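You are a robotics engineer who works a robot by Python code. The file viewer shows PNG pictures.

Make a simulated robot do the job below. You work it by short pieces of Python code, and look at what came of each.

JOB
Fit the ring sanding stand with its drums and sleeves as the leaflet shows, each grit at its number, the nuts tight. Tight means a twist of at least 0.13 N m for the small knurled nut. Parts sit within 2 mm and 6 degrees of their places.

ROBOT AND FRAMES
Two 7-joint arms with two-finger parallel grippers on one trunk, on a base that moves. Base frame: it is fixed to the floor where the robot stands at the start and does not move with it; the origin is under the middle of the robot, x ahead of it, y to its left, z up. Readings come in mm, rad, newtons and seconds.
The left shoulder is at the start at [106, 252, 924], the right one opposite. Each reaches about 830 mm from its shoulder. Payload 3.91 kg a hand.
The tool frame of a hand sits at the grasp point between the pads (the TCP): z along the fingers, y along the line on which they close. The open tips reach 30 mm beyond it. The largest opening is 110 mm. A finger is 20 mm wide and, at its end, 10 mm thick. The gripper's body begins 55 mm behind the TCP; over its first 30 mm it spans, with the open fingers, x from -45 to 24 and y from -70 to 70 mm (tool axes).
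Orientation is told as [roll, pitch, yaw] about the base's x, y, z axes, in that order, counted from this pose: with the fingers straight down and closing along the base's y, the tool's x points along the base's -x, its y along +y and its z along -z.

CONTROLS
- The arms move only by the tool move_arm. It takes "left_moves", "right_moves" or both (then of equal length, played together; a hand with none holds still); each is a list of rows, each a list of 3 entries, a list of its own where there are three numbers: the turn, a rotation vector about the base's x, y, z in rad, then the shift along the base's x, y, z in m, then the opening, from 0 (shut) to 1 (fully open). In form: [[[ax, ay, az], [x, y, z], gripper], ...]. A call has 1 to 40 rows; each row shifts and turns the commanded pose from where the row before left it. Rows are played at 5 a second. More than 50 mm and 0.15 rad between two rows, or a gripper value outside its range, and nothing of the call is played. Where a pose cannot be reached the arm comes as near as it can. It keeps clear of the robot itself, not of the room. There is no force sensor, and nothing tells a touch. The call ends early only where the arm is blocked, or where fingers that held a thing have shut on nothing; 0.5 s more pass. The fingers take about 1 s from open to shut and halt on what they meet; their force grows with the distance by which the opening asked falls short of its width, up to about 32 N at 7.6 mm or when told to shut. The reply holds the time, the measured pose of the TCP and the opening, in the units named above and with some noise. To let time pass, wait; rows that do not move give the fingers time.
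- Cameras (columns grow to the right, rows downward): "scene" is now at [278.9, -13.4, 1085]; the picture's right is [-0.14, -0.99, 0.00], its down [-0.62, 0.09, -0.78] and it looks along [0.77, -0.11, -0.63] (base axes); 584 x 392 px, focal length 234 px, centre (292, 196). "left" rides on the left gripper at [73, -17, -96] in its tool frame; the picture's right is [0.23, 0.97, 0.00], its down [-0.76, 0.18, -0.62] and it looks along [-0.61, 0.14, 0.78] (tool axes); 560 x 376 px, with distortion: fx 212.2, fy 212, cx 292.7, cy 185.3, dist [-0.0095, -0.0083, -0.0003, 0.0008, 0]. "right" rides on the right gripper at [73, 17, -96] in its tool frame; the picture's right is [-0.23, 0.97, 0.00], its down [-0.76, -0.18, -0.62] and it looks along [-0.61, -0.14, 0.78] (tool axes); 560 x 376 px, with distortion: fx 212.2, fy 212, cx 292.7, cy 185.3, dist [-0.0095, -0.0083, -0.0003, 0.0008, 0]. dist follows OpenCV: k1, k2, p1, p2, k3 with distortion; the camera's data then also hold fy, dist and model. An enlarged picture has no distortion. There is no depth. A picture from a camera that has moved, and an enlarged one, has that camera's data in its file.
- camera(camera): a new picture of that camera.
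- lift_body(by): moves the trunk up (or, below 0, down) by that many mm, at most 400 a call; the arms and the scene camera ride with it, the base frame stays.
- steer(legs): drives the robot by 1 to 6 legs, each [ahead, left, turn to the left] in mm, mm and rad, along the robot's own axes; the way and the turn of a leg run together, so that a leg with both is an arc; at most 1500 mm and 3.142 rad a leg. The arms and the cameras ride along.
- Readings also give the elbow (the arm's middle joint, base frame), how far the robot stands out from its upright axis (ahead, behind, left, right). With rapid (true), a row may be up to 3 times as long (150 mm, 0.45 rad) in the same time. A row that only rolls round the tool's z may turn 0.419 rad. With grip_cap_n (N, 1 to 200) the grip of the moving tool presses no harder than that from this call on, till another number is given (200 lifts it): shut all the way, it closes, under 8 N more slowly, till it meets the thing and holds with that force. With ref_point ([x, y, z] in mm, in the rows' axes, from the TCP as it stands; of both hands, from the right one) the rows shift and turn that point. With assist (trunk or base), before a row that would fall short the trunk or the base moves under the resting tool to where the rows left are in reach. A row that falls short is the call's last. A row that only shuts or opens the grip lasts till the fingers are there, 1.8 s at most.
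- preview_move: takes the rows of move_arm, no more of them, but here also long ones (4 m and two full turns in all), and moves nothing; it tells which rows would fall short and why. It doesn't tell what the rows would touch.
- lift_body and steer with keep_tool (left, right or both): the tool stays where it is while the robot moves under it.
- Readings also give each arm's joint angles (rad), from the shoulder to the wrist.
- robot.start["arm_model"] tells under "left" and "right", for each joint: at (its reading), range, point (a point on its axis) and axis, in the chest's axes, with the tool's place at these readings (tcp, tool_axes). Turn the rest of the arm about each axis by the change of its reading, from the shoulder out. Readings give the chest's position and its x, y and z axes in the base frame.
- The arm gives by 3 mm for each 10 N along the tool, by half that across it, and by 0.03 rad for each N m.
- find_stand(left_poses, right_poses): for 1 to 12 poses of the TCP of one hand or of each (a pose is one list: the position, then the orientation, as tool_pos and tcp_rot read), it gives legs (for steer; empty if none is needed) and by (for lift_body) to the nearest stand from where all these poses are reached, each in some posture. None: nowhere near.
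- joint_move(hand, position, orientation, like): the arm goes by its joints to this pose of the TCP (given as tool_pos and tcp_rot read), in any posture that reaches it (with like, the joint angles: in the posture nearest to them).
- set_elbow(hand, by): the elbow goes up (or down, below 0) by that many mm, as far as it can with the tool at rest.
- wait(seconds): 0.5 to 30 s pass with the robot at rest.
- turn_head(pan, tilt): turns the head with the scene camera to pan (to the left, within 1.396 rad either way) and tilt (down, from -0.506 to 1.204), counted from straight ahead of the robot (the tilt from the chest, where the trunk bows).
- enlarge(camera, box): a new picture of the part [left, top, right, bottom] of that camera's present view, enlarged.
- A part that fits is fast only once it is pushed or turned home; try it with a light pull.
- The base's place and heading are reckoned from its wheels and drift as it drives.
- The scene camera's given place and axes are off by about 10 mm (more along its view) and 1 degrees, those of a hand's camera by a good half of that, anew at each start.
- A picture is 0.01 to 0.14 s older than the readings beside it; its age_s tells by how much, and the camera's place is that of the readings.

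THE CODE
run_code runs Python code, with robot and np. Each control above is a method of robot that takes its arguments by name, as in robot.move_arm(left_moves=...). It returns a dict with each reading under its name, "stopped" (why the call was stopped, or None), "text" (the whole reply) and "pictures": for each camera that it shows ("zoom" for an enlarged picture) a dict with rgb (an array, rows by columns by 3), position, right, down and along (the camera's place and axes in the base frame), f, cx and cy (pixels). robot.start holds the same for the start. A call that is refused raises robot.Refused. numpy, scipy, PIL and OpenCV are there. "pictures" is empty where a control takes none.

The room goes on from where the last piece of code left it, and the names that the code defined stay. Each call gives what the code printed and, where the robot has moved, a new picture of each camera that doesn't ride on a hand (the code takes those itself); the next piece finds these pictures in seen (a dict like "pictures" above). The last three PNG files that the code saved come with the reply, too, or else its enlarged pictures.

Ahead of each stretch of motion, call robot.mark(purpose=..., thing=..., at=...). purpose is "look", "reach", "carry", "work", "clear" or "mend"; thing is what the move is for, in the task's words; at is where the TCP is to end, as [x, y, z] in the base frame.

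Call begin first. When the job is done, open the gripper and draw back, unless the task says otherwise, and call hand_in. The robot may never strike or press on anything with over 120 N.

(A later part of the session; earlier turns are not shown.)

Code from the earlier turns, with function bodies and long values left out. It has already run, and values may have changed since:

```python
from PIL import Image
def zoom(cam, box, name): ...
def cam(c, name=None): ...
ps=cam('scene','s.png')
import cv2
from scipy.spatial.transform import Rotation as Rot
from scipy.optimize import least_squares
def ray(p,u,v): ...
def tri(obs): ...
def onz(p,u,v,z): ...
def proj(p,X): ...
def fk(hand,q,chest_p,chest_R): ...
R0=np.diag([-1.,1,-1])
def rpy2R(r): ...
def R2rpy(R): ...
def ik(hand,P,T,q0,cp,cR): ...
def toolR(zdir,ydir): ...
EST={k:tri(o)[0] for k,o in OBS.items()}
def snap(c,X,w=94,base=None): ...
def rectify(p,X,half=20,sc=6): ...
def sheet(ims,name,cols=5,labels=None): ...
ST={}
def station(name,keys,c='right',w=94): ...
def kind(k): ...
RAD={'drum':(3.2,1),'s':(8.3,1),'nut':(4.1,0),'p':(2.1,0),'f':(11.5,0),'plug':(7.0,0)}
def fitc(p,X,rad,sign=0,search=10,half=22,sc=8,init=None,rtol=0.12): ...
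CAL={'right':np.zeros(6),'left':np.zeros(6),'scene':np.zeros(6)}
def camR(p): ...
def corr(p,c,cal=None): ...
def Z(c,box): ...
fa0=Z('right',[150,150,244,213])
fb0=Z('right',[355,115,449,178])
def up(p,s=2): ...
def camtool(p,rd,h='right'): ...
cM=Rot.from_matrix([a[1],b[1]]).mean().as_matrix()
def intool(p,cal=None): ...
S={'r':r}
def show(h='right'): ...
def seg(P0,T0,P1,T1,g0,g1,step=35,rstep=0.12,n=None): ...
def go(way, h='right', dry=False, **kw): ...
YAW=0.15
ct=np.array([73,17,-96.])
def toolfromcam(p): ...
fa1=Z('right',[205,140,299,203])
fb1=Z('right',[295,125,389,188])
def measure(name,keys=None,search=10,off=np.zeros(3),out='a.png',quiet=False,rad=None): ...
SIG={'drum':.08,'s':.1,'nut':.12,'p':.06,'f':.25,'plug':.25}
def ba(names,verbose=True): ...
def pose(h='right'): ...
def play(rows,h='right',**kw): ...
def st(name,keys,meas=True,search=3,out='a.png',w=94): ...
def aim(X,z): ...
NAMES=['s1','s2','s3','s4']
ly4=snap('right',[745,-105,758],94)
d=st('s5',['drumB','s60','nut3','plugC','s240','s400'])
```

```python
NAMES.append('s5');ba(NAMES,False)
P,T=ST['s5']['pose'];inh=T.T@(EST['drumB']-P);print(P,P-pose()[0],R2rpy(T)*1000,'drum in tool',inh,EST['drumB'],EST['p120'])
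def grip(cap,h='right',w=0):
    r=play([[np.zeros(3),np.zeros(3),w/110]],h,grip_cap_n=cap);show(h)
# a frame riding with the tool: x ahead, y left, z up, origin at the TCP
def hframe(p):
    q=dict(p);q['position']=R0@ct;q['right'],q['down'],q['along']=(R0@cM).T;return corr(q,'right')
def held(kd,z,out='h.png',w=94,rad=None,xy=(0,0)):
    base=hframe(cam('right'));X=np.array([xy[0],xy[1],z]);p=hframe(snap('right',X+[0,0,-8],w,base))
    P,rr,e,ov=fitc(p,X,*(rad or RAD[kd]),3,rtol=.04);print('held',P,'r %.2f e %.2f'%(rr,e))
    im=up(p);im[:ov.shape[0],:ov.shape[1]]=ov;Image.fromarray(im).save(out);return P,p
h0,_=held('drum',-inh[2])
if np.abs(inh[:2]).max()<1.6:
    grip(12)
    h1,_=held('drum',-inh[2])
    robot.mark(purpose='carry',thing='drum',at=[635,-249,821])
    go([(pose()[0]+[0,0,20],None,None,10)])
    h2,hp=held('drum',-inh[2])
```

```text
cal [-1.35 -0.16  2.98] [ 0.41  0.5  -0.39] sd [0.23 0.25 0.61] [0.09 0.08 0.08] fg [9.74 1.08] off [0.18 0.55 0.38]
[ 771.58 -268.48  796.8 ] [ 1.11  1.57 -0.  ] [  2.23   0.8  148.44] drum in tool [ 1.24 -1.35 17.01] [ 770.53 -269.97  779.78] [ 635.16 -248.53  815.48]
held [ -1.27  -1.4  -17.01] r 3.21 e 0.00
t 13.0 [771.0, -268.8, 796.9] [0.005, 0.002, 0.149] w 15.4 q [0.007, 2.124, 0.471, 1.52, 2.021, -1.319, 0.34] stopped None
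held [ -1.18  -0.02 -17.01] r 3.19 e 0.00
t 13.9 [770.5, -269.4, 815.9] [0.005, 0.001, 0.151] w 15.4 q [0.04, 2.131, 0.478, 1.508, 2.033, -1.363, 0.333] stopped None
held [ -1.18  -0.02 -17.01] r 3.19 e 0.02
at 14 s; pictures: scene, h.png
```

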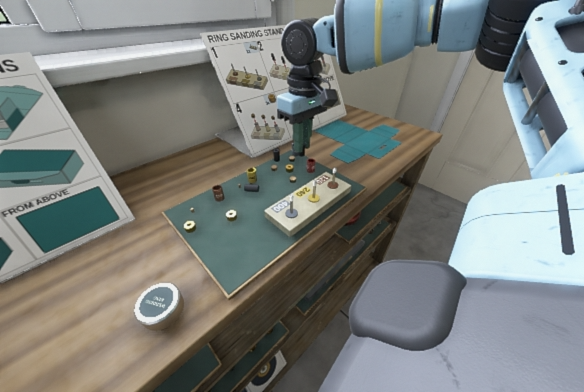

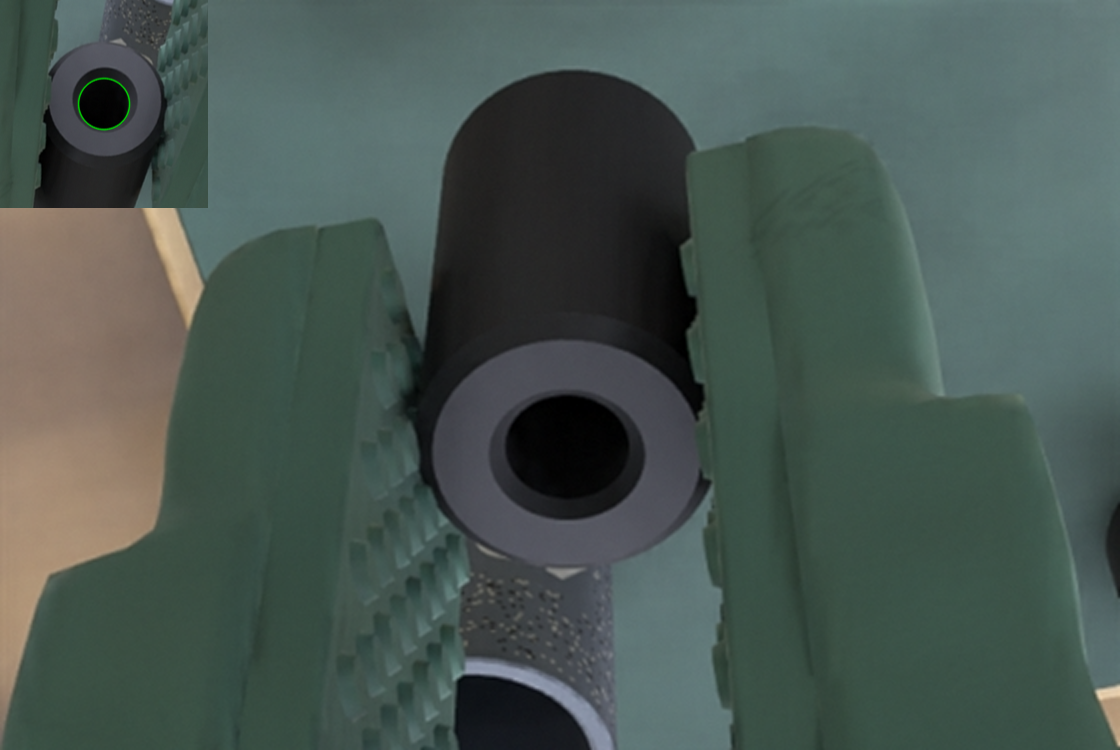

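```python
def over(post,hx,z,yaw=None):
    Rz=Rot.from_euler('z',YAW if yaw is None else yaw).as_matrix()
    X=EST[post]-Rz@np.array([hx[0],hx[1],0]);return aim(X,z)
go([(pose()[0]+[-4,0,35],None,None,20),([745,-266,878],None,None,30),(over('p120',h2,884),None,None,25)])
d=st('s6',['p120','p240','p400','f120','f240','f400'])
def circ(C,r,ax=(0,0,1),n=60):
    a=np.array(ax,float);a/=np.linalg.norm(a);e1=np.cross(a,[0,1,0] if abs(a[1])<.9 else [1,0,0]);e1/=np.linalg.norm(e1);e2=np.cross(a,e1)
    t=np.linspace(0,2*np.pi,n);return np.array(C)+r*(np.outer(np.cos(t),e1)+np.outer(np.sin(t),e2))
def overlay(p,curves,name,s=2):
    im=up(p,s)
    for c in curves:
        uv=(proj(p,c)+.5)*s-.5;cv2.polylines(im,[np.round(uv*16).astype(np.int32)],False,(0,255,0),1,cv2.LINE_AA,4)
    Image.fromarray(im).save(name)
h2,hp=held('drum',h2[2],w=120)
overlay(hp,[circ(h2+[0,0,1],7),circ(h2+[0,0,1],4.2),circ(h2,8),circ(h2+[0,0,-28],8)],'h.png')
Image.fromarray(up(d['base'])).save('r.png')
```

```text
t 16.3 [636.2, -247.5, 883.7] [-0.004, -0.003, 0.149] w 15.4 q [0.597, 1.887, 0.367, 2.016, 1.963, -1.662, 0.674] stopped None
p120 [ 635.15 -249.32  815.48] d [-0.01 -0.78] r 2.03 e 0.00
p240 [ 625.73 -190.42  815.52] d [-0.01 -1.06] r 2.01 e 0.02
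p400 [ 616.34 -131.64  815.56] d [ 0.05 -1.51] r 2.03 e 0.02
f120 [ 635.19 -249.51  773.8 ] d [ 0.03 -0.99] r 11.46 e 0.02
f240 [ 625.8  -190.49  773.8 ] d [ 0.04 -1.14] r 11.44 e 0.02
f400 [ 616.46 -131.54  773.78] d [ 0.17 -1.39] r 11.45 e 0.02
held [ -1.22  -0.01 -17.01] r 3.17 e 0.02
at 16 s; pictures: scene, a.png, h.png, r.png
```

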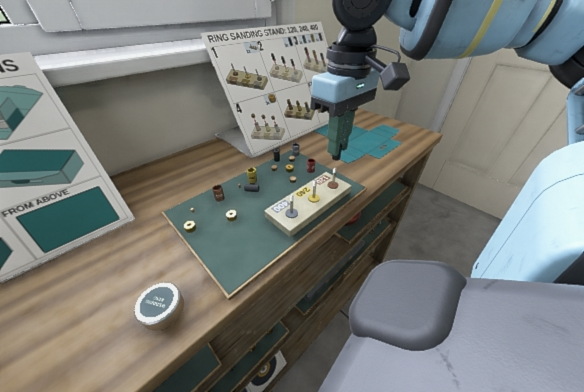

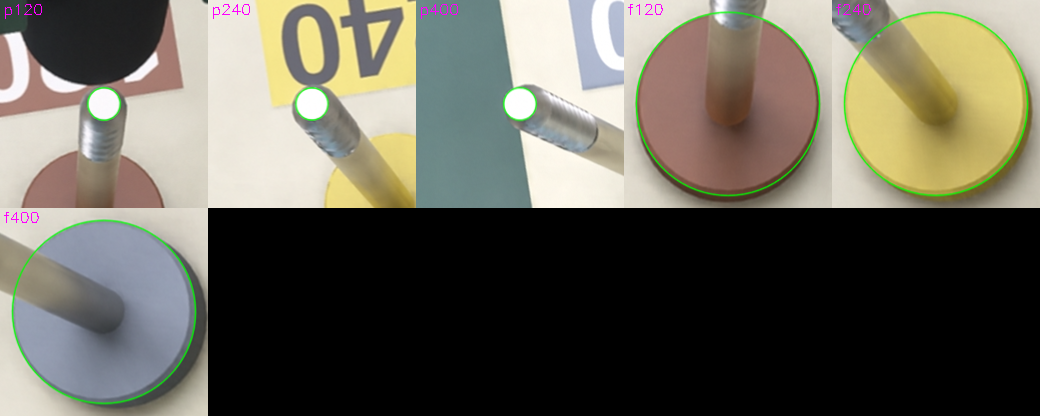

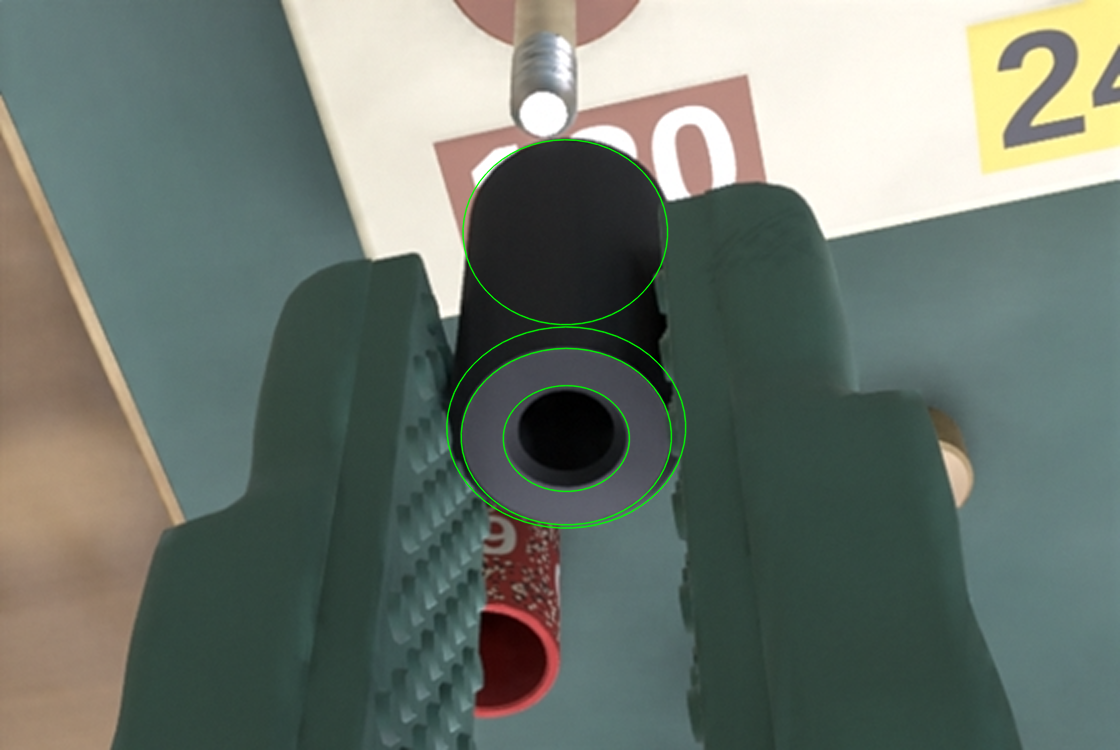

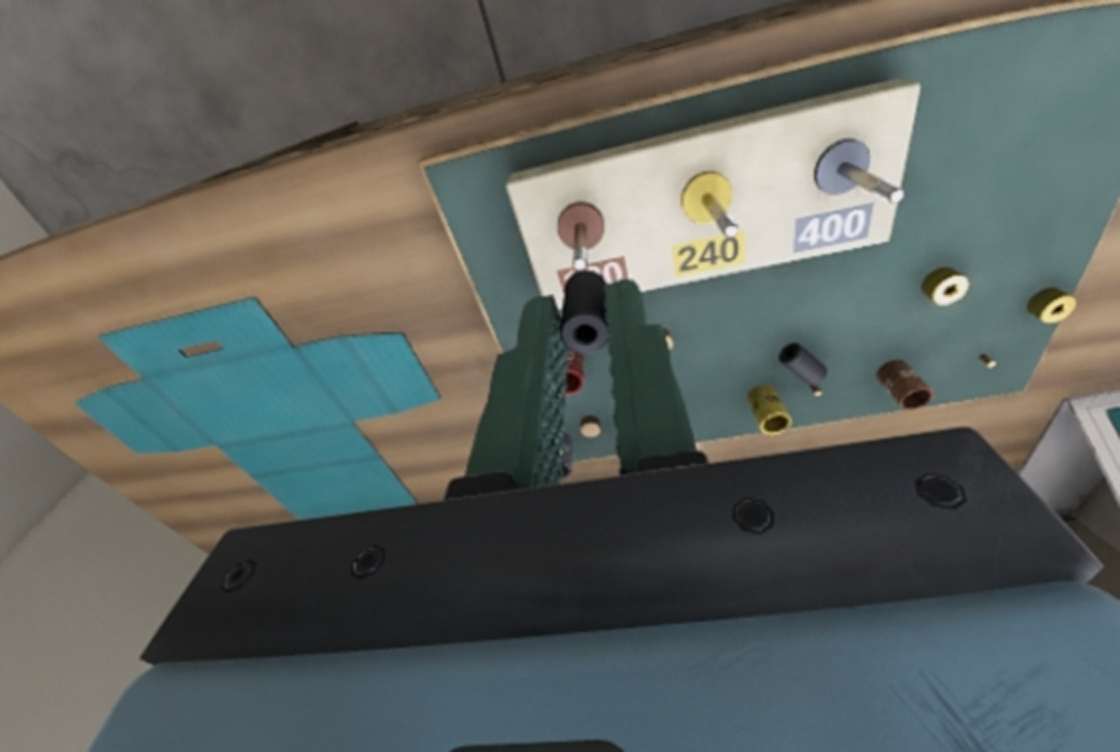

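```python
for n in NAMES+['s6']: ST[n]['sc']=0.8
NAMES.append('s6');ba(NAMES,False)
def locate(name,keys=None):
    d=ST[name];P0,T0=toolfromcam(d['base']);cal=CAL['right'];c=ct+cM@cal[:3];M=cM@Rot.from_rotvec(cal[3:]).as_matrix()
    ks=keys or list(d['obs'])
    def f(s):
        P=P0+s[:3];T=Rot.from_rotvec(s[3:]).as_matrix()@T0;res=[s[:3]/1.2,s[3:]/.0012]
        for k in ks:
            X=M.T@(T.T@(EST[k]-P)-c);res.append((X[:2]/X[2]-d['obs'][k])*X[2]/SIG[kind(k)])
        return np.concatenate(res)
    s=least_squares(f,np.zeros(6),loss='soft_l1',f_scale=2,x_scale='jac')
    P=P0+s.x[:3];T=Rot.from_rotvec(s.x[3:]).as_matrix()@T0;d['pose']=(P,T)
    print('pose',P,'-cmd',P-d['cmd'][0],'rpy',R2rpy(T)*1000,{k:round(float(np.linalg.norm(e)*SIG[kind(k)]),2) for k,e in zip(ks,s.fun[6:].reshape(-1,2))})
    return P,T
def miss(name,hb,post):
    P,T=ST[name]['pose'];e=P+T@R0@hb-EST[post];print('part bottom - target',e);return e
hb=h2+[0,0,-29]
locate('s6');e=miss('s6',hb,'p120')
go([(pose()[0]-e+[0,0,2.5],None,None,10)])
d=st('s7',['p240','p400','f120','f240','f400']);locate('s7');e=miss('s7',hb,'p120')
```

```text
cal [-1.53 -0.14  2.91] [ 0.41  0.57 -0.44] sd [0.23 0.26 0.61] [0.09 0.08 0.08] fg [9.74 1.1 ] off [0.2  0.64 0.24]
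pose [ 636.3  -246.52  883.49] -cmd [ 0.16  2.37 -0.14] rpy [ -5.21  -0.08 147.13] {'p120': 0.01, 'p240': 0.04, 'p400': 0.02, 'f120': 0.15, 'f240': 0.05, 'f400': 0.05}
part bottom - target [-0.1   1.92 22.08]
t 17.2 [635.8, -249.4, 862.6] [-0.004, -0.003, 0.149] w 15.4 q [0.595, 1.847, 0.337, 2.044, 1.916, -1.644, 0.684] stopped None
p240 [ 625.18 -190.33  815.42] d [-0.52 -0.67] r 2.04 e 0.02
p400 [ 615.53 -130.97  815.43] d [-0.64 -0.56] r 2.04 e 0.02
f120 [ 634.71 -249.88  773.64] d [-0.51 -1.02] r 11.55 e 0.02
f240 [ 625.15 -190.42  773.63] d [-0.58 -0.76] r 11.54 e 0.02
f400 [ 615.51 -131.05  773.62] d [-0.66 -0.62] r 11.53 e 0.02
pose [ 635.51 -248.89  863.53] -cmd [-0.73  1.92 -0.51] rpy [ -4.83  -1.38 147.55] {'p240': 0.03, 'p400': 0.03, 'f120': 0.14, 'f240': 0.02, 'f400': 0.02}
part bottom - target [-0.83 -0.42  2.12]
at 17 s; pictures: scene, a.png
```

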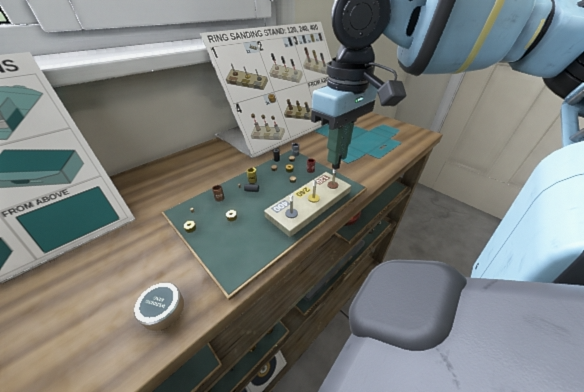

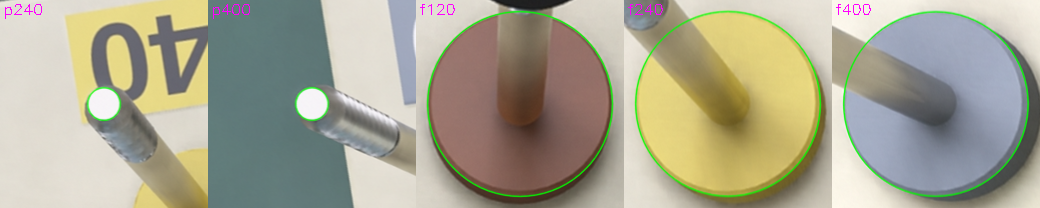

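```python
z_top=pose()[0][2]-e[2]
go([(pose()[0]+[-e[0],-e[1],-2],None,None,5),(pose()[0]+[-e[0],-e[1],-12],None,None,5)])
d=st('s8',['p240','p400','f240','f400']);locate('s8');e=miss('s8',hb,'p120')
h3,hp=held('drum',h2[2],w=120)
```

```text
t 18.3 [637.6, -249.3, 853.6] [0.003, 0.002, 0.151] w 15.4 q [0.585, 1.833, 0.323, 2.049, 1.897, -1.628, 0.681] stopped None
p240 [ 625.04 -190.81  815.42] d [-0.66 -1.16] r 2.04 e 0.02
p400 [ 615.57 -131.49  815.43] d [-0.61 -1.07] r 2.03 e 0.02
f240 [ 625.1  -190.64  773.63] d [-0.63 -0.97] r 11.52 e 0.02
f400 [ 615.66 -131.26  773.62] d [-0.52 -0.84] r 11.54 e 0.02
pose [ 636.64 -249.5   852.94] -cmd [-0.43  0.89  0.89] rpy [  1.2   0.2 148.3] {'p240': 0.03, 'p400': 0.01, 'f240': 0.14, 'f400': 0.22}
part bottom - target [ 0.19 -0.77 -8.47]
held [ -1.21  -0.01 -17.01] r 3.18 e 0.02
at 18 s; pictures: scene, a.png, h.png
```

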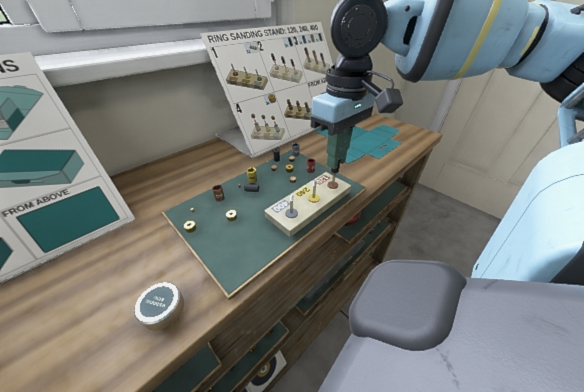

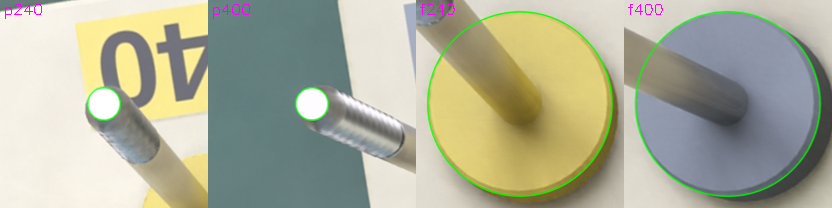

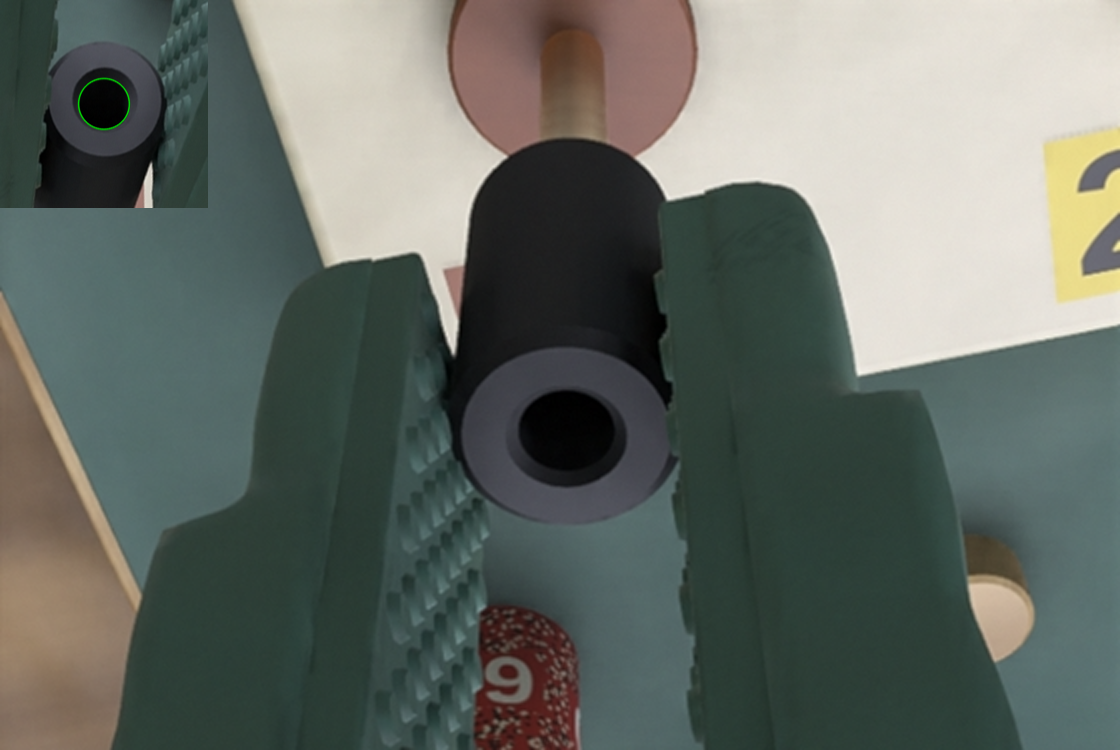

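```python
p0=pose()[0]
go([(p0+[-.1,.6,-5],None,None,6),(p0+[-.1,.6,-29],None,None,8),(p0+[-.1,.6,-33.2],None,None,5)])
d=st('s9',['p240','p400','f240','f400','p120']);locate('s9');e=miss('s9',hb,'p120')
h3,hp=held('drum',h2[2]+1,w=120,rad=(7,-1))
```

```text
t 19.8 [636.4, -249.5, 822.0] [0.0, -0.004, 0.151] w 15.3 q [0.56, 1.785, 0.281, 2.087, 1.822, -1.583, 0.7] stopped None
p240 [ 626.42 -189.4   815.42] d [0.73 0.26] r 2.04 e 0.02
p400 [ 616.88 -129.6   815.43] d [0.71 0.82] r 2.04 e 0.02
f240 [ 626.41 -189.34  773.63] d [0.68 0.32] r 11.60 e 0.02
f400 [ 616.82 -129.6   773.62] d [0.64 0.83] r 11.61 e 0.02
p120 [ 635.99 -249.07  815.4 ] d [ 0.76 -0.21] r 2.05 e 0.02
pose [ 636.35 -249.15  820.81] -cmd [-0.62  0.64  1.96] rpy [  0.02  -3.68 149.53] {'p240': 0.02, 'p400': 0.01, 'f240': 0.16, 'f400': 0.26, 'p120': 0.01}
part bottom - target [  0.08  -0.45 -40.61]
held [ -1.38   0.04 -16.01] r 6.95 e 0.06
at 20 s; pictures: scene, a.png, h.png
```

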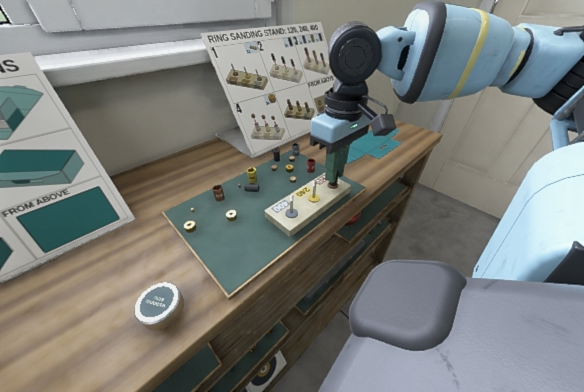

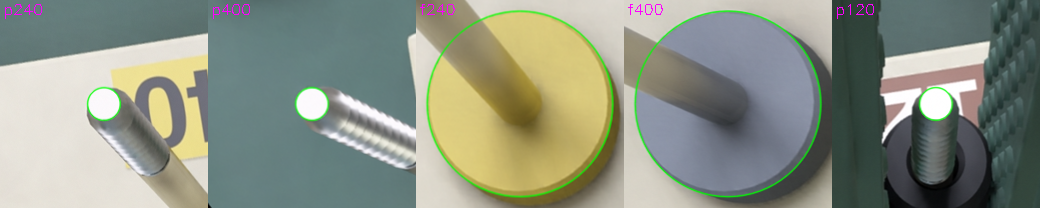

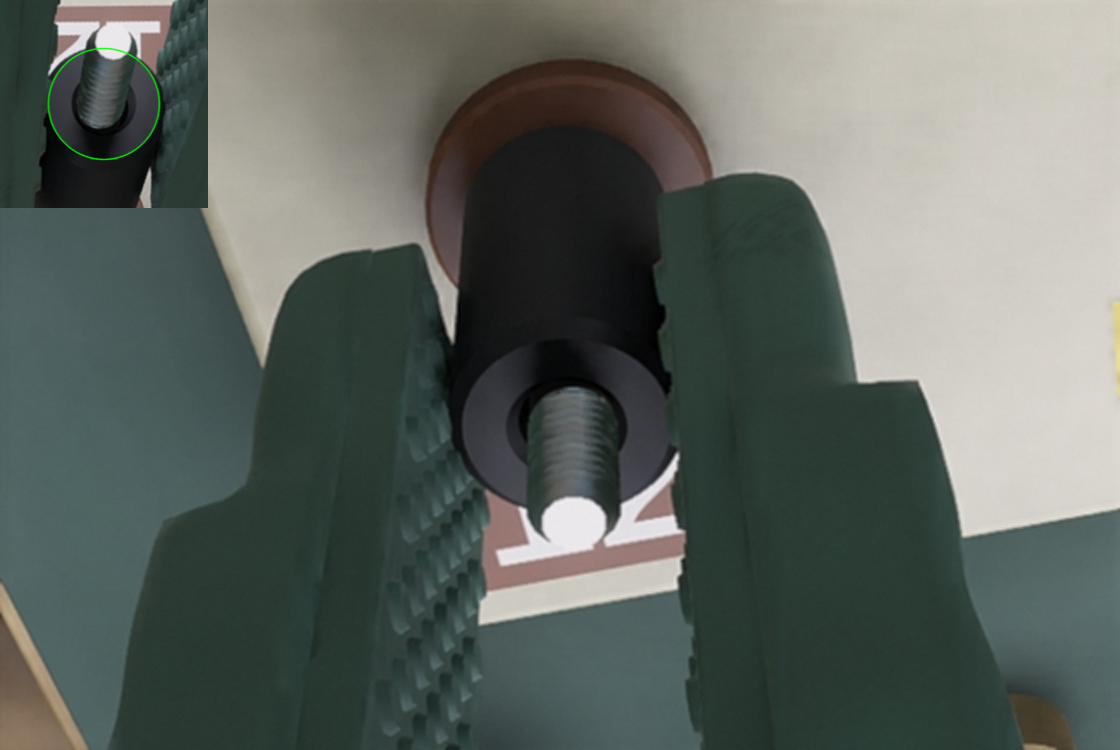

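```python
robot.mark(purpose='clear',thing='drum',at=[637,-250,860])
p0=pose()[0]
play([[np.zeros(3),np.zeros(3),34/110]])
robot.mark(purpose='reach',thing='drum',at=[813,-222,797])
go([(p0+[0,0,34],None,None,18),(p0+[25,4,48],None,None,30),(aim(EST['drumA'],845)+[-15,-2,0],None,None,35),(aim(EST['drumA'],825),None,None,15)])
d=st('s10',['drumA','s60','nut3','plugA','plugB','s240','s400']);d['sc']=1.
NAMES.append('s10');ba(NAMES,False);locate('s10');e=miss('s10',np.array([0,0,-17.]),'drumA')
Image.fromarray(up(d['base'])).save('r.png')
ly10=snap('right',[745,-105,758],110)
if ly10: Image.fromarray(up(ly10)).save('z1.png')
```

```text
t 23.0 [814.0, -221.1, 823.6] [-0.001, 0.0, 0.149] w 34.2 q [-0.124, 2.307, 0.571, 1.323, 2.143, -1.346, 0.312] stopped None
drumA [ 811.94 -222.94  779.78] d [-1.64 -0.83] r 3.17 e 0.00
nut3 [ 755.46 -223.2   762.45] d [-0.9  -0.86] r 8.73 e 0.02
plugA [ 780.22 -195.34  758.66] d [-1.11 -1.13] r 7.17 e 0.00
plugB [ 789.6  -254.06  758.65] d [-1.25 -0.59] r 7.17 e 0.02
s240 [ 770.86 -132.04  779.74] d [-1.03 -1.8 ] r 8.13 e 0.02
s400 [ 807.83 -278.46  779.68] d [-1.57 -0.24] r 8.11 e 0.02
cal [-1.49 -0.08  2.92] [ 0.44  0.56 -0.44] sd [0.22 0.25 0.61] [0.09 0.08 0.08] fg [9.74 1.1 ] off [0.17 0.68 0.06]
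pose [ 813.37 -221.54  824.34] -cmd [-0.01  1.21 -0.42] rpy [  0.49  -2.34 148.04] {'drumA': 0.02, 'nut3': 0.03, 'plugA': 0.03, 'plugB': 0.03, 's240': 0.03, 's400': 0.02}
part bottom - target [-0.04  0.63 27.67]
at 23 s; pictures: scene, a.png, r.png, z1.png
```

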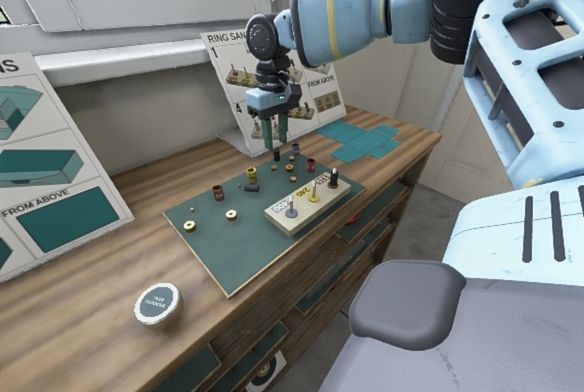

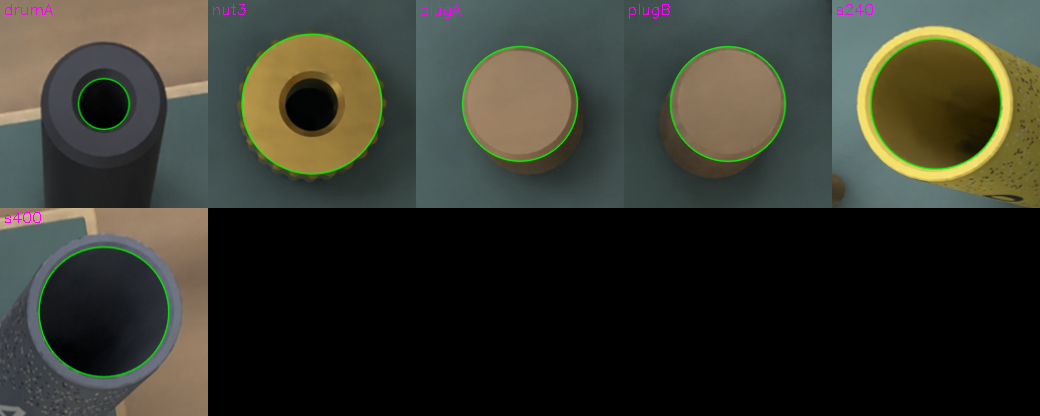

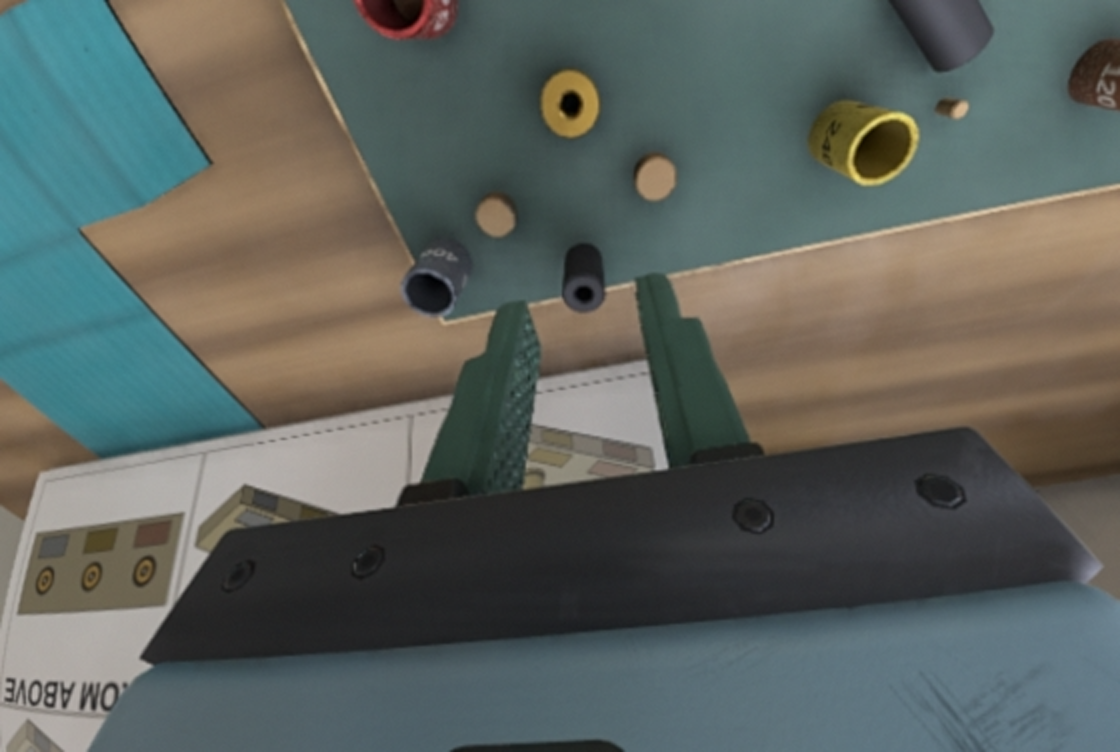

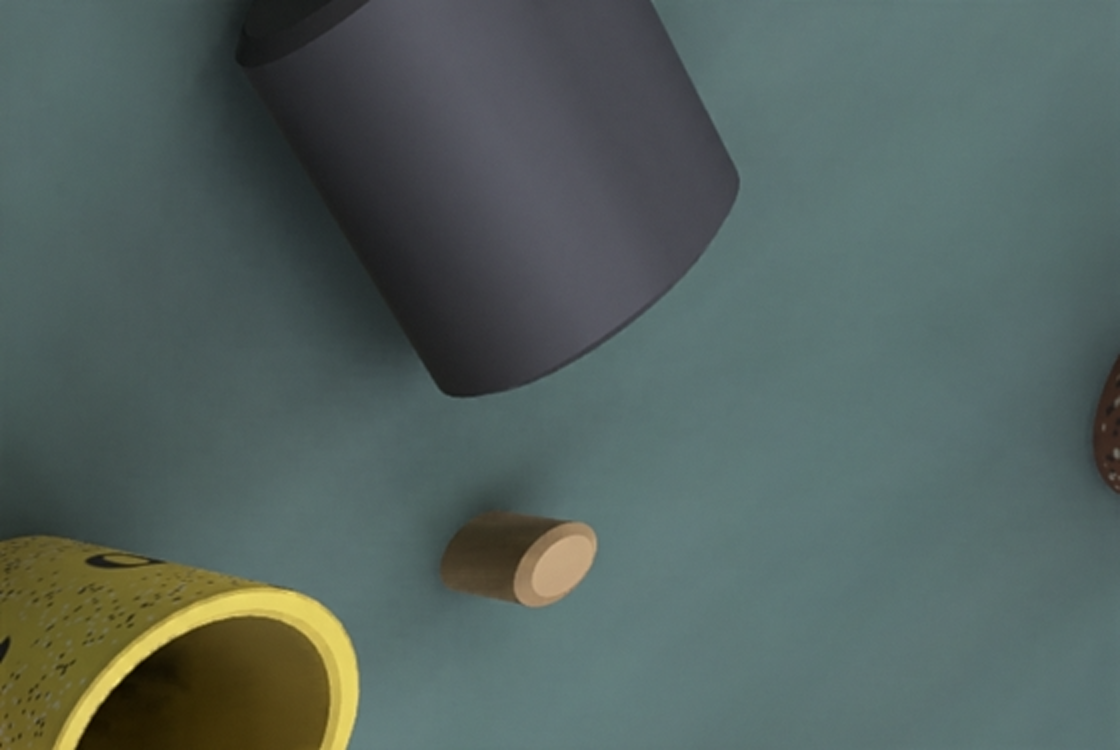

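```python
def wcam(p,name):
    P,T=ST[name]['pose'];q=dict(p);q['position']=P+T@ct;q['right'],q['down'],q['along']=(T@cM).T;return corr(q,'right')
def px(uv): return (np.array(uv,float)+.5)/2-.5
q4=wcam(ly4,'s4');q10=wcam(ly10,'s10')
def fl(x):
    C=x[:3];a=np.array([np.cos(x[3]),np.sin(x[3]),0]);res=[]
    for q,uv in [(q4,(305,328)),(q4,(458,562)),(q4,(578,137)),(q4,(732,406)),(q10,(250,85)),(q10,(438,383)),(q10,(653,2)),(q10,(736,170))]:
        o,dd=ray(q,*px(uv));n=np.cross(dd,a);n/=np.linalg.norm(n);res.append(abs((C-o)@n)-8)
    o,dd=ray(q4,*px((418,208)));res+=list(np.cross(C-15*a-o,dd));res.append((C[2]-758.7)*.5)
    return res
s=least_squares(fl,[745,-107,758.7,.78]);print(s.x,s.fun);LY=s.x
print('peg2',tri([(q4,*px((567,711))),(q10,*px((562,566)))]),'drumA',EST['drumA'])
def tiltR(yaw,th): return Rot.from_euler('z',yaw).as_matrix()@Rot.from_euler('y',-th).as_matrix()@R0
cp=np.array(S['r']['chest position']);cR=np.array(S['r']['chest axes']).T;q0=np.array(S['r']['right_joint angles'])
for al in (35,40,45):
    T=tiltR(LY[3],-np.radians(al));q,e_=ik('right',LY[:3]-T[:,2]*27,T,q0,cp,cR);print('pick',al,T[:,2],q,round(e_,1))
    for post in ('p240','p400'):
        for yw in (0.5,0.8):
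            T=tiltR(yw,np.radians(90-al))
            for z in (835,789):
                q,e_=ik('right',np.r_[EST[post][:2],z]-T[:,2]*27,T,np.array([.5,1.8,.3,2.1,1.8,-1.2,.7]),cp,cR);print('   ',post,yw,z,q,round(e_,1))
```

```text
[ 739.38 -112.2   758.64    0.84] [-0.13 -0.01 -0.03 -0.03  0.12 -0.07 -0.   -0.06  0.01  0.01  0.01 -0.03]
peg2 (array([765.56, -95.15, 758.98]), [0.012321751566040831, 0.012321751566039107]) drumA [ 813.45 -222.16  779.68]
pick 35 [-0.38 -0.43 -0.82] [-0.63  2.57  1.16  1.22  1.87 -2.    0.03] 0.0
    p240 0.5 835 [-0.22  1.13  1.28  2.51  1.44 -1.07  0.32] 25.1
    p240 0.5 789 [-0.44  1.09  1.23  2.51  1.31 -0.84  0.28] 27.5
    p240 0.8 835 [ 0.3   0.94  0.96  2.46  1.57 -1.35 -0.05] 0.0
    p240 0.8 789 [ 0.15  0.87  0.92  2.47  1.5  -1.22 -0.15] 0.0
    p400 0.5 835 [-0.59  1.38  1.56  2.51  1.41 -0.98  0.56] 49.8
    p400 0.5 789 [-0.87  1.34  1.56  2.51  1.23 -0.73  0.57] 53.7
    p400 0.8 835 [-0.1   1.22  1.1   2.51  1.56 -0.99  0.14] 16.1
    p400 0.8 789 [-0.28  1.19  1.06  2.51  1.46 -0.81  0.08] 18.0
pick 40 [-0.43 -0.48 -0.77] [-0.63  2.57  1.13  1.23  1.89 -2.01  0.03] 14.0
    p240 0.5 835 [-0.09  1.18  1.21  2.51  1.44 -1.22  0.39] 18.6
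    p240 0.5 789 [-0.33  1.14  1.2   2.51  1.33 -1.01  0.34] 23.0
    p240 0.8 835 [ 0.34  1.01  0.94  2.45  1.58 -1.42  0.01] 0.0
    p240 0.8 789 [ 0.19  0.94  0.9   2.46  1.49 -1.3  -0.08] 0.0
    p400 0.5 835 [-0.49  1.44  1.52  2.51  1.44 -1.11  0.63] 41.0
    p400 0.5 789 [-0.74  1.4   1.53  2.51  1.29 -0.92  0.61] 47.0
    p400 0.8 835 [ 0.05  1.27  1.01  2.51  1.56 -1.12  0.22] 11.2
    p400 0.8 789 [-0.2   1.25  1.03  2.51  1.45 -0.94  0.16] 15.1
pick 45 [-0.47 -0.53 -0.71] [-0.62  2.57  1.09  1.25  1.91 -2.01  0.03] 28.4
    p240 0.5 835 [ 0.09  1.22  1.08  2.51  1.44 -1.37  0.45] 11.0
    p240 0.5 789 [-0.19  1.19  1.13  2.51  1.35 -1.16  0.4 ] 17.1
    p240 0.8 835 [ 0.38  1.08  0.89  2.43  1.59 -1.48  0.06] 0.0
    p240 0.8 789 [ 0.23  1.01  0.87  2.45  1.49 -1.37 -0.02] 0.0
    p400 0.5 835 [-0.38  1.5   1.45  2.51  1.46 -1.22  0.69] 31.1
    p400 0.5 789 [-0.64  1.46  1.49  2.51  1.33 -1.06  0.67] 38.7
    p400 0.8 835 [ 0.28  1.31  0.83  2.51  1.55 -1.26  0.29] 5.2
    p400 0.8 789 [-0.05  1.3   0.94  2.51  1.45 -1.08  0.23] 10.9
at 23 s; pictures: none, as the robot has not moved
```

```python
go([(pose()[0]-e+[0,0,8],None,None,12),(pose()[0]-e,None,None,8)])
d=st('s11',['drumA','nut3','plugA','plugB','s240','s400']);P,T=locate('s11');inh=T.T@(EST['drumA']-P);print(inh)
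h0,_=held('drum',-inh[2])
if np.abs(h0[:2]).max()<1.6:
    grip(12)
    robot.mark(purpose='carry',thing='drum',at=[616,-130,821])
    h2,_=held('drum',-inh[2]);hb=h2+[0,0,-29]
    S['off']=np.array([-0.2,1.5,0]);p0=pose()[0]
    go([(p0+[0,0,14],None,None,8),(p0+[-5,2,50],None,None,20),(p0+[-35,16,80],None,None,30),(over('p400',h2,884)+[15,-7,0],None,None,35),(over('p400',h2,884),None,None,10)])
    d=st('s12',['p120','p240','p400','f240','f400','nut2']);locate('s12')
    h2,hp=held('drum',h2[2],w=120);hb=h2+[0,0,-29];e=miss('s12',hb,'p400')
    overlay(hp,[circ(h2+[0,0,1],7),circ(h2+[0,0,-28],8)],'h.png')
```

```text
t 23.9 [814.2, -221.6, 796.4] [-0.001, 0.0, 0.149] w 34.2 q [-0.169, 2.299, 0.564, 1.342, 2.126, -1.29, 0.323] stopped None
drumA [ 813.32 -222.6   779.68] d [-0.13 -0.44] r 3.20 e 0.00
nut3 [ 756.31 -222.93  762.24] d [-0.04 -0.52] r 8.82 e 0.02
plugA [ 781.24 -194.78  758.43] d [-0.09 -0.51] r 7.23 e 0.00
plugB [ 790.75 -254.07  758.42] d [-0.08 -0.51] r 7.23 e 0.02
s240 [ 771.79 -130.88  779.5 ] d [-0.13 -0.6 ] r 8.21 e 0.02
s400 [ 809.31 -278.68  779.47] d [-0.05 -0.38] r 8.21 e 0.02
pose [ 814.14 -221.64  796.07] -cmd [ 0.71  1.75 -1.03] rpy [ -1.5    1.27 147.9 ] {'drumA': 0.01, 'nut3': 0.04, 'plugA': 0.01, 'plugB': 0.07, 's240': 0.01, 's400': 0.03}
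[ 0.74 -0.39 16.4 ]
held [ -0.76  -0.39 -16.4 ] r 3.21 e 0.00
t 26.0 [814.1, -221.6, 796.6] [-0.001, 0.0, 0.149] w 15.1 q [-0.169, 2.299, 0.564, 1.342, 2.126, -1.29, 0.323] stopped None
held [ -0.68  -0.04 -16.4 ] r 3.21 e 0.00
t 29.6 [617.3, -129.4, 884.7] [-0.001, 0.002, 0.149] w 15.1 q [0.361, 2.206, 0.557, 2.112, 2.157, -1.386, 0.906] stopped None
p120 [ 635.9  -248.46  815.27] d [0.71 0.42] r 2.00 e 0.02
p240 [ 626.39 -189.01  815.29] d [0.72 0.66] r 2.01 e 0.02
p400 [ 616.95 -129.58  815.31] d [0.79 0.84] r 2.04 e 0.02
f240 [ 626.51 -189.05  773.47] d [0.82 0.62] r 11.56 e 0.02
f400 [ 617.01 -129.53  773.47] d [0.86 0.9 ] r 11.55 e 0.02
nut2 [689.84 -41.63 762.26] d [1.19 0.97] r 8.95 e 0.02
pose [ 616.51 -130.73  884.19] -cmd [-0.51  1.05  0.19] rpy [  0.48   0.54 148.17] {'p120': 0.01, 'p240': 0.03, 'p400': 0.0, 'f240': 0.1, 'f400': 0.1, 'nut2': 0.08}
held [ -0.7   -0.02 -16.4 ] r 3.19 e 0.00
part bottom - target [-0.36 -0.42 23.49]
at 30 s; pictures: scene, a.png, h.png
```

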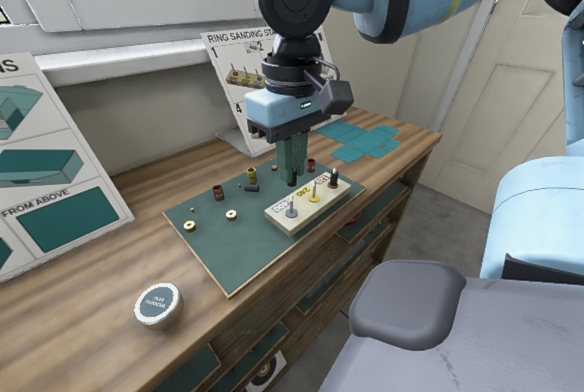

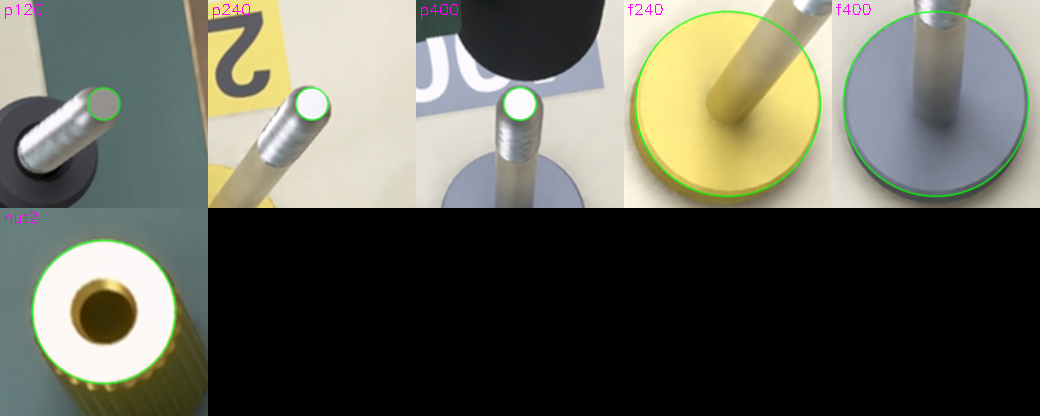

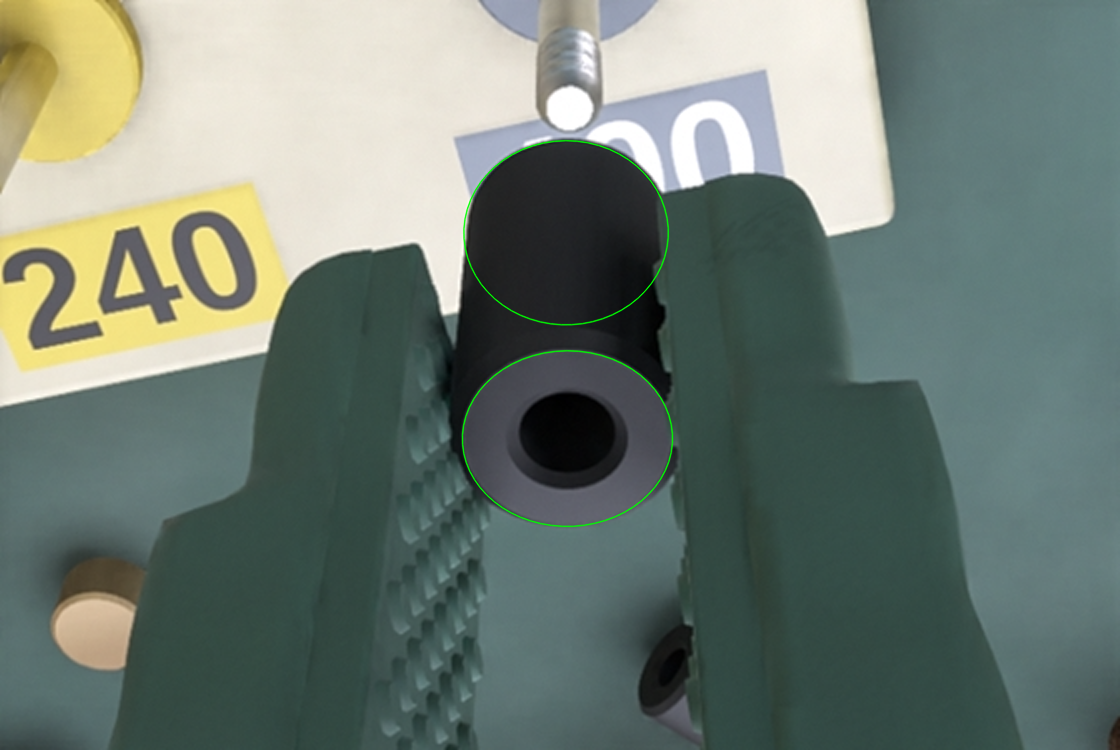

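```python
p0=pose()[0]-e
go([(p0+[0,0,3],None,None,11),(p0+[0,0,-7],None,None,5)])
d=st('s13',['p120','p240','f240','nut2']);locate('s13');e=miss('s13',hb,'p400')
h3,hp=held('drum',h2[2],w=120)
if np.abs(h3-h2).max()<.4 and e[2]<-5:
    p0=pose()[0]-e
    go([(p0+[0,0,-13],None,None,7),(p0+[0,0,-37],None,None,8),(p0+[0,0,-41.3],None,None,5)])
    d=st('s14',['p240','p400','f240','nut2']);locate('s14');e=miss('s14',hb,'p400')
    h3,hp=held('drum',h2[2]+1,w=120,rad=(7,-1))
# finger shape, from the two openings
def ftri(p0_,uv0,p1_,uv1,sy):
    a=intool(p0_);b=intool(p1_);a['position']=a['position']-[0,sy*55,0];b['position']=b['position']-[0,sy*20.1,0]
    return tri([(a,*px(uv0)),(b,*px(uv1))])
print('step outer +y',ftri(fb0,(861,349),fb1,(722,390),1))
print('step outer -y',ftri(fa0,(264,492),fa1,(272,490),-1))
for nm,p,uv,w,sy in [('tip+',fb1,(500,135),20.1,1),('neck+',fb1,(610,383),20.1,1),('step+',fb1,(724,392),20.1,1),('up+',fb1,(790,530),20.1,1),('up2+',fb1,(878,748),20.1,1),('tip-',fa1,(490,165),20.1,-1),('neck-',fa1,(392,430),20.1,-1),('step-',fa1,(270,492),20.1,-1)]:
    o,dd=ray(intool(p),*px(uv));X=o+dd*(9.5-o[0])/dd[0];print(nm,X-[0,sy*w,0])
```

```text
t 30.9 [617.9, -129.7, 853.9] [-0.003, 0.002, 0.151] w 15.1 q [0.316, 2.199, 0.527, 2.154, 2.096, -1.316, 0.934] stopped None
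p120 [ 635.26 -248.39  815.27] d [0.07 0.49] r 1.98 e 0.02
p240 [ 625.75 -189.39  815.29] d [0.08 0.27] r 2.00 e 0.02
f240 [ 625.99 -189.58  773.47] d [0.3  0.09] r 11.50 e 0.02
nut2 [688.66 -42.76 762.26] d [ 0.01 -0.16] r 8.90 e 0.02
pose [ 616.68 -129.63  854.36] -cmd [-0.7   1.72  0.85] rpy [ -2.43   1.06 148.89] {'p120': 0.01, 'p240': 0.01, 'f240': 0.15, 'nut2': 0.01}
part bottom - target [-0.2   0.54 -6.34]
held [ -0.6    0.07 -16.4 ] r 3.19 e 0.02
t 32.2 [617.8, -130.8, 821.0] [-0.003, 0.002, 0.149] w 15.1 q [0.257, 2.192, 0.49, 2.19, 2.023, -1.236, 0.965] stopped None
p240 [ 624.79 -189.84  815.29] d [-0.88 -0.18] r 1.78 e 0.08
p400 [ 615.52 -130.95  815.31] d [-0.64 -0.53] r 2.04 e 0.02
f240 [ 625.21 -190.2   773.47] d [-0.48 -0.53] r 11.51 e 0.02
nut2 [687.84 -43.21 762.26] d [-0.8  -0.61] r 8.89 e 0.02
pose [ 616.44 -130.    820.18] -cmd [-1.15  1.89  1.64] rpy [ -1.77   1.96 149.51] {'p240': 0.06, 'p400': 0.06, 'f240': 0.27, 'nut2': 0.07}
part bottom - target [ -0.49   0.19 -40.52]
held [ -0.75   0.08 -15.4 ] r 7.00 e 0.04
step outer +y (array([10.24, 14.84,  0.1 ]), [0.07487831913783238, 0.07487831913783695])
step outer -y (array([  9.58, -15.37,   1.35]), [0.036497758985782405, 0.036497758985789726])
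tip+ [ 9.5  10.1  28.83]
neck+ [ 9.5  10.68  3.29]
step+ [ 9.5  15.1   0.91]
up+ [ 9.5  15.19 -9.83]
up2+ [  9.5   14.77 -23.64]
tip- [ 9.5  -9.65 29.86]
neck- [  9.5  -10.09   4.65]
step- [  9.5  -15.47   1.27]
at 32 s; pictures: scene, a.png, h.png
```

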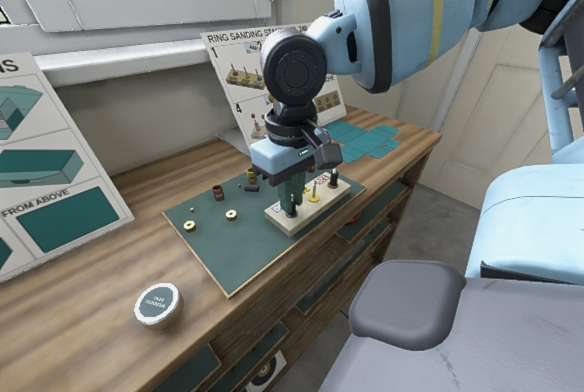

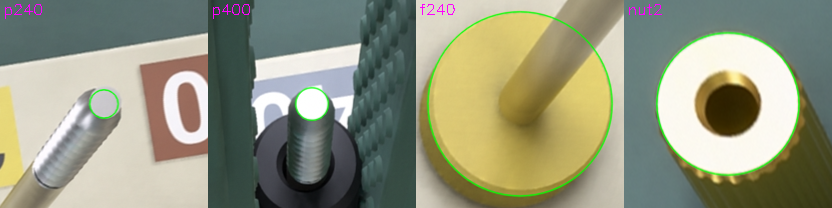

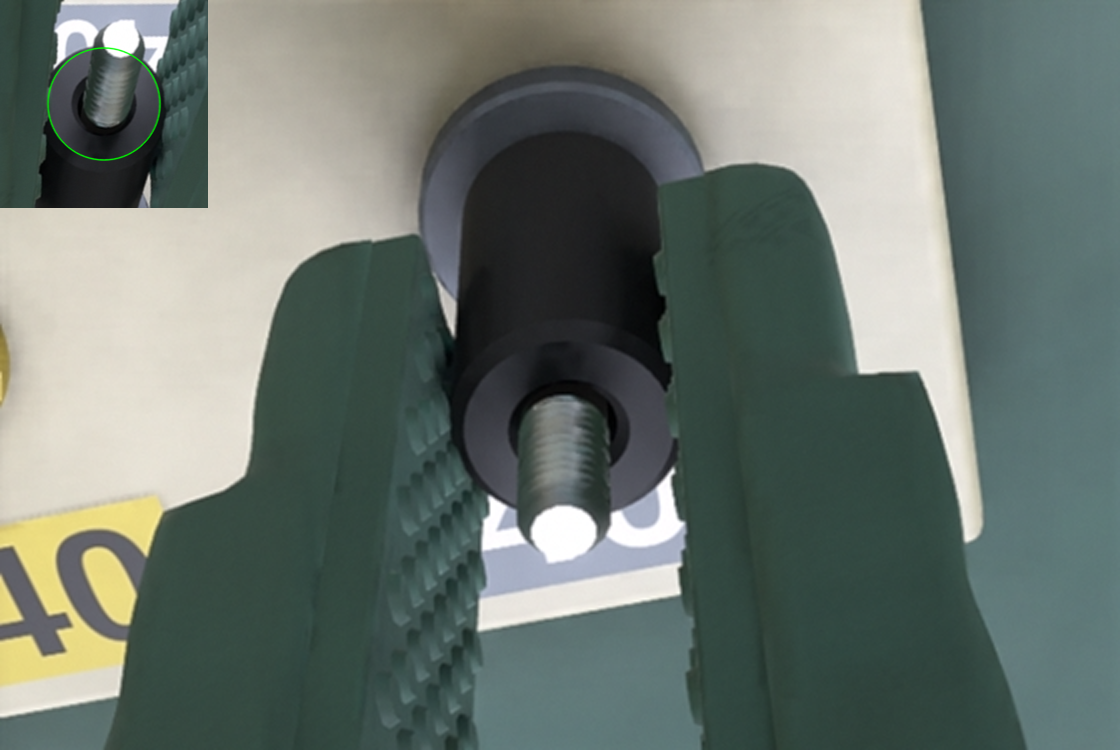

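```python
q4=wcam(ly4,'s4');q10=wcam(ly10,'s10');s=least_squares(fl,LY);LY=s.x;print(LY)
av=np.array([np.cos(LY[3]),np.sin(LY[3]),0])
AL=np.radians(30)
Tp=tiltR(LY[3],-AL);Pg=LY[:3]+av*1+[0,0,-0.8]-30*Tp[:,2]
Tq=tiltR(0.9,np.pi/2-AL);Pq=np.r_[EST['p240'][:2],850]-30*Tq[:,2]
print(Pg,Pq)
p0=pose()[0]
W1=[(p0+[0,0,36],None,26,18),(Pg+[0,0,60],Tp,None,30),(Pg+[0,0,35],None,None,15)]
go(W1+[(Pg,None,None,15)],dry=True)
go([(p0+[0,0,36],None,26,50),(Pg+[0,0,60],Tp,None,50),(Pg+[-10,-10,100],tiltR(LY[3],-.2),None,50),(Pq,Tq,None,50),(Pq+[0,0,-60],None,None,30)],dry=True)
print('sill',tri([(ps,250,50),(ST['sc1']['base'],130,65)]), onz(ps,260,137,750))
```

```text
[ 739.38 -112.2   758.64    0.84]
[ 750.07 -100.29  783.82] [ 609.52 -210.01  865.  ]
every row is in reach
every row is in reach
sill (array([961.58,   2.83, 994.72]), [11.609598524465289, 11.6095985244655]) [1018.01   -7.66  750.  ]
at 32 s; pictures: scene
```

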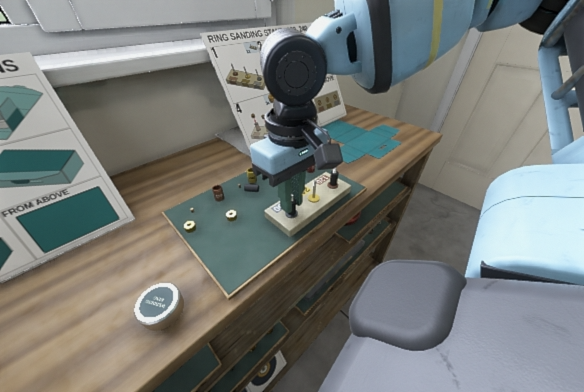

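```python
robot.mark(purpose='clear',thing='drum',at=[617,-131,855])
play([[np.zeros(3),np.zeros(3),26/110]])
robot.mark(purpose='reach',thing='drum',at=[750,-100,784])
S['off']=np.array([0,1.2,0])
go([(p0+[0,0,38],None,26,19),(Pg-S['off']+[0,0,62],Tp,None,30),(Pg-S['off']+[0,0,33],None,None,15)])
d=st('s15',['p240','p400','f240','nut2','plugC','s240','s60'])
Image.fromarray(up(d['base'])).save('r.png')
ly15=snap('right',LY[:3],94);Image.fromarray(up(ly15)).save('z1.png')
```

```text
t 35.6 [750.4, -101.1, 817.6] [-0.004, 0.523, 0.841] w 26.3 q [-0.476, 2.553, 1.042, 1.274, 1.981, -1.922, 0.007] stopped None
nut2 [687.94 -43.33 762.26] d [-0.7  -0.73] r 8.84 e 0.02
plugC [ 716.53 -205.45  758.42] d [-0.56 -0.91] r 7.22 e 0.03
s240 [ 771.25 -131.5   779.5 ] d [-0.67 -1.23] r 7.66 e 0.12
s60 [ 726.11 -264.51  779.47] d [-0.44 -0.68] r 8.23 e 0.00
at 36 s; pictures: scene, a.png, r.png, z1.png
```

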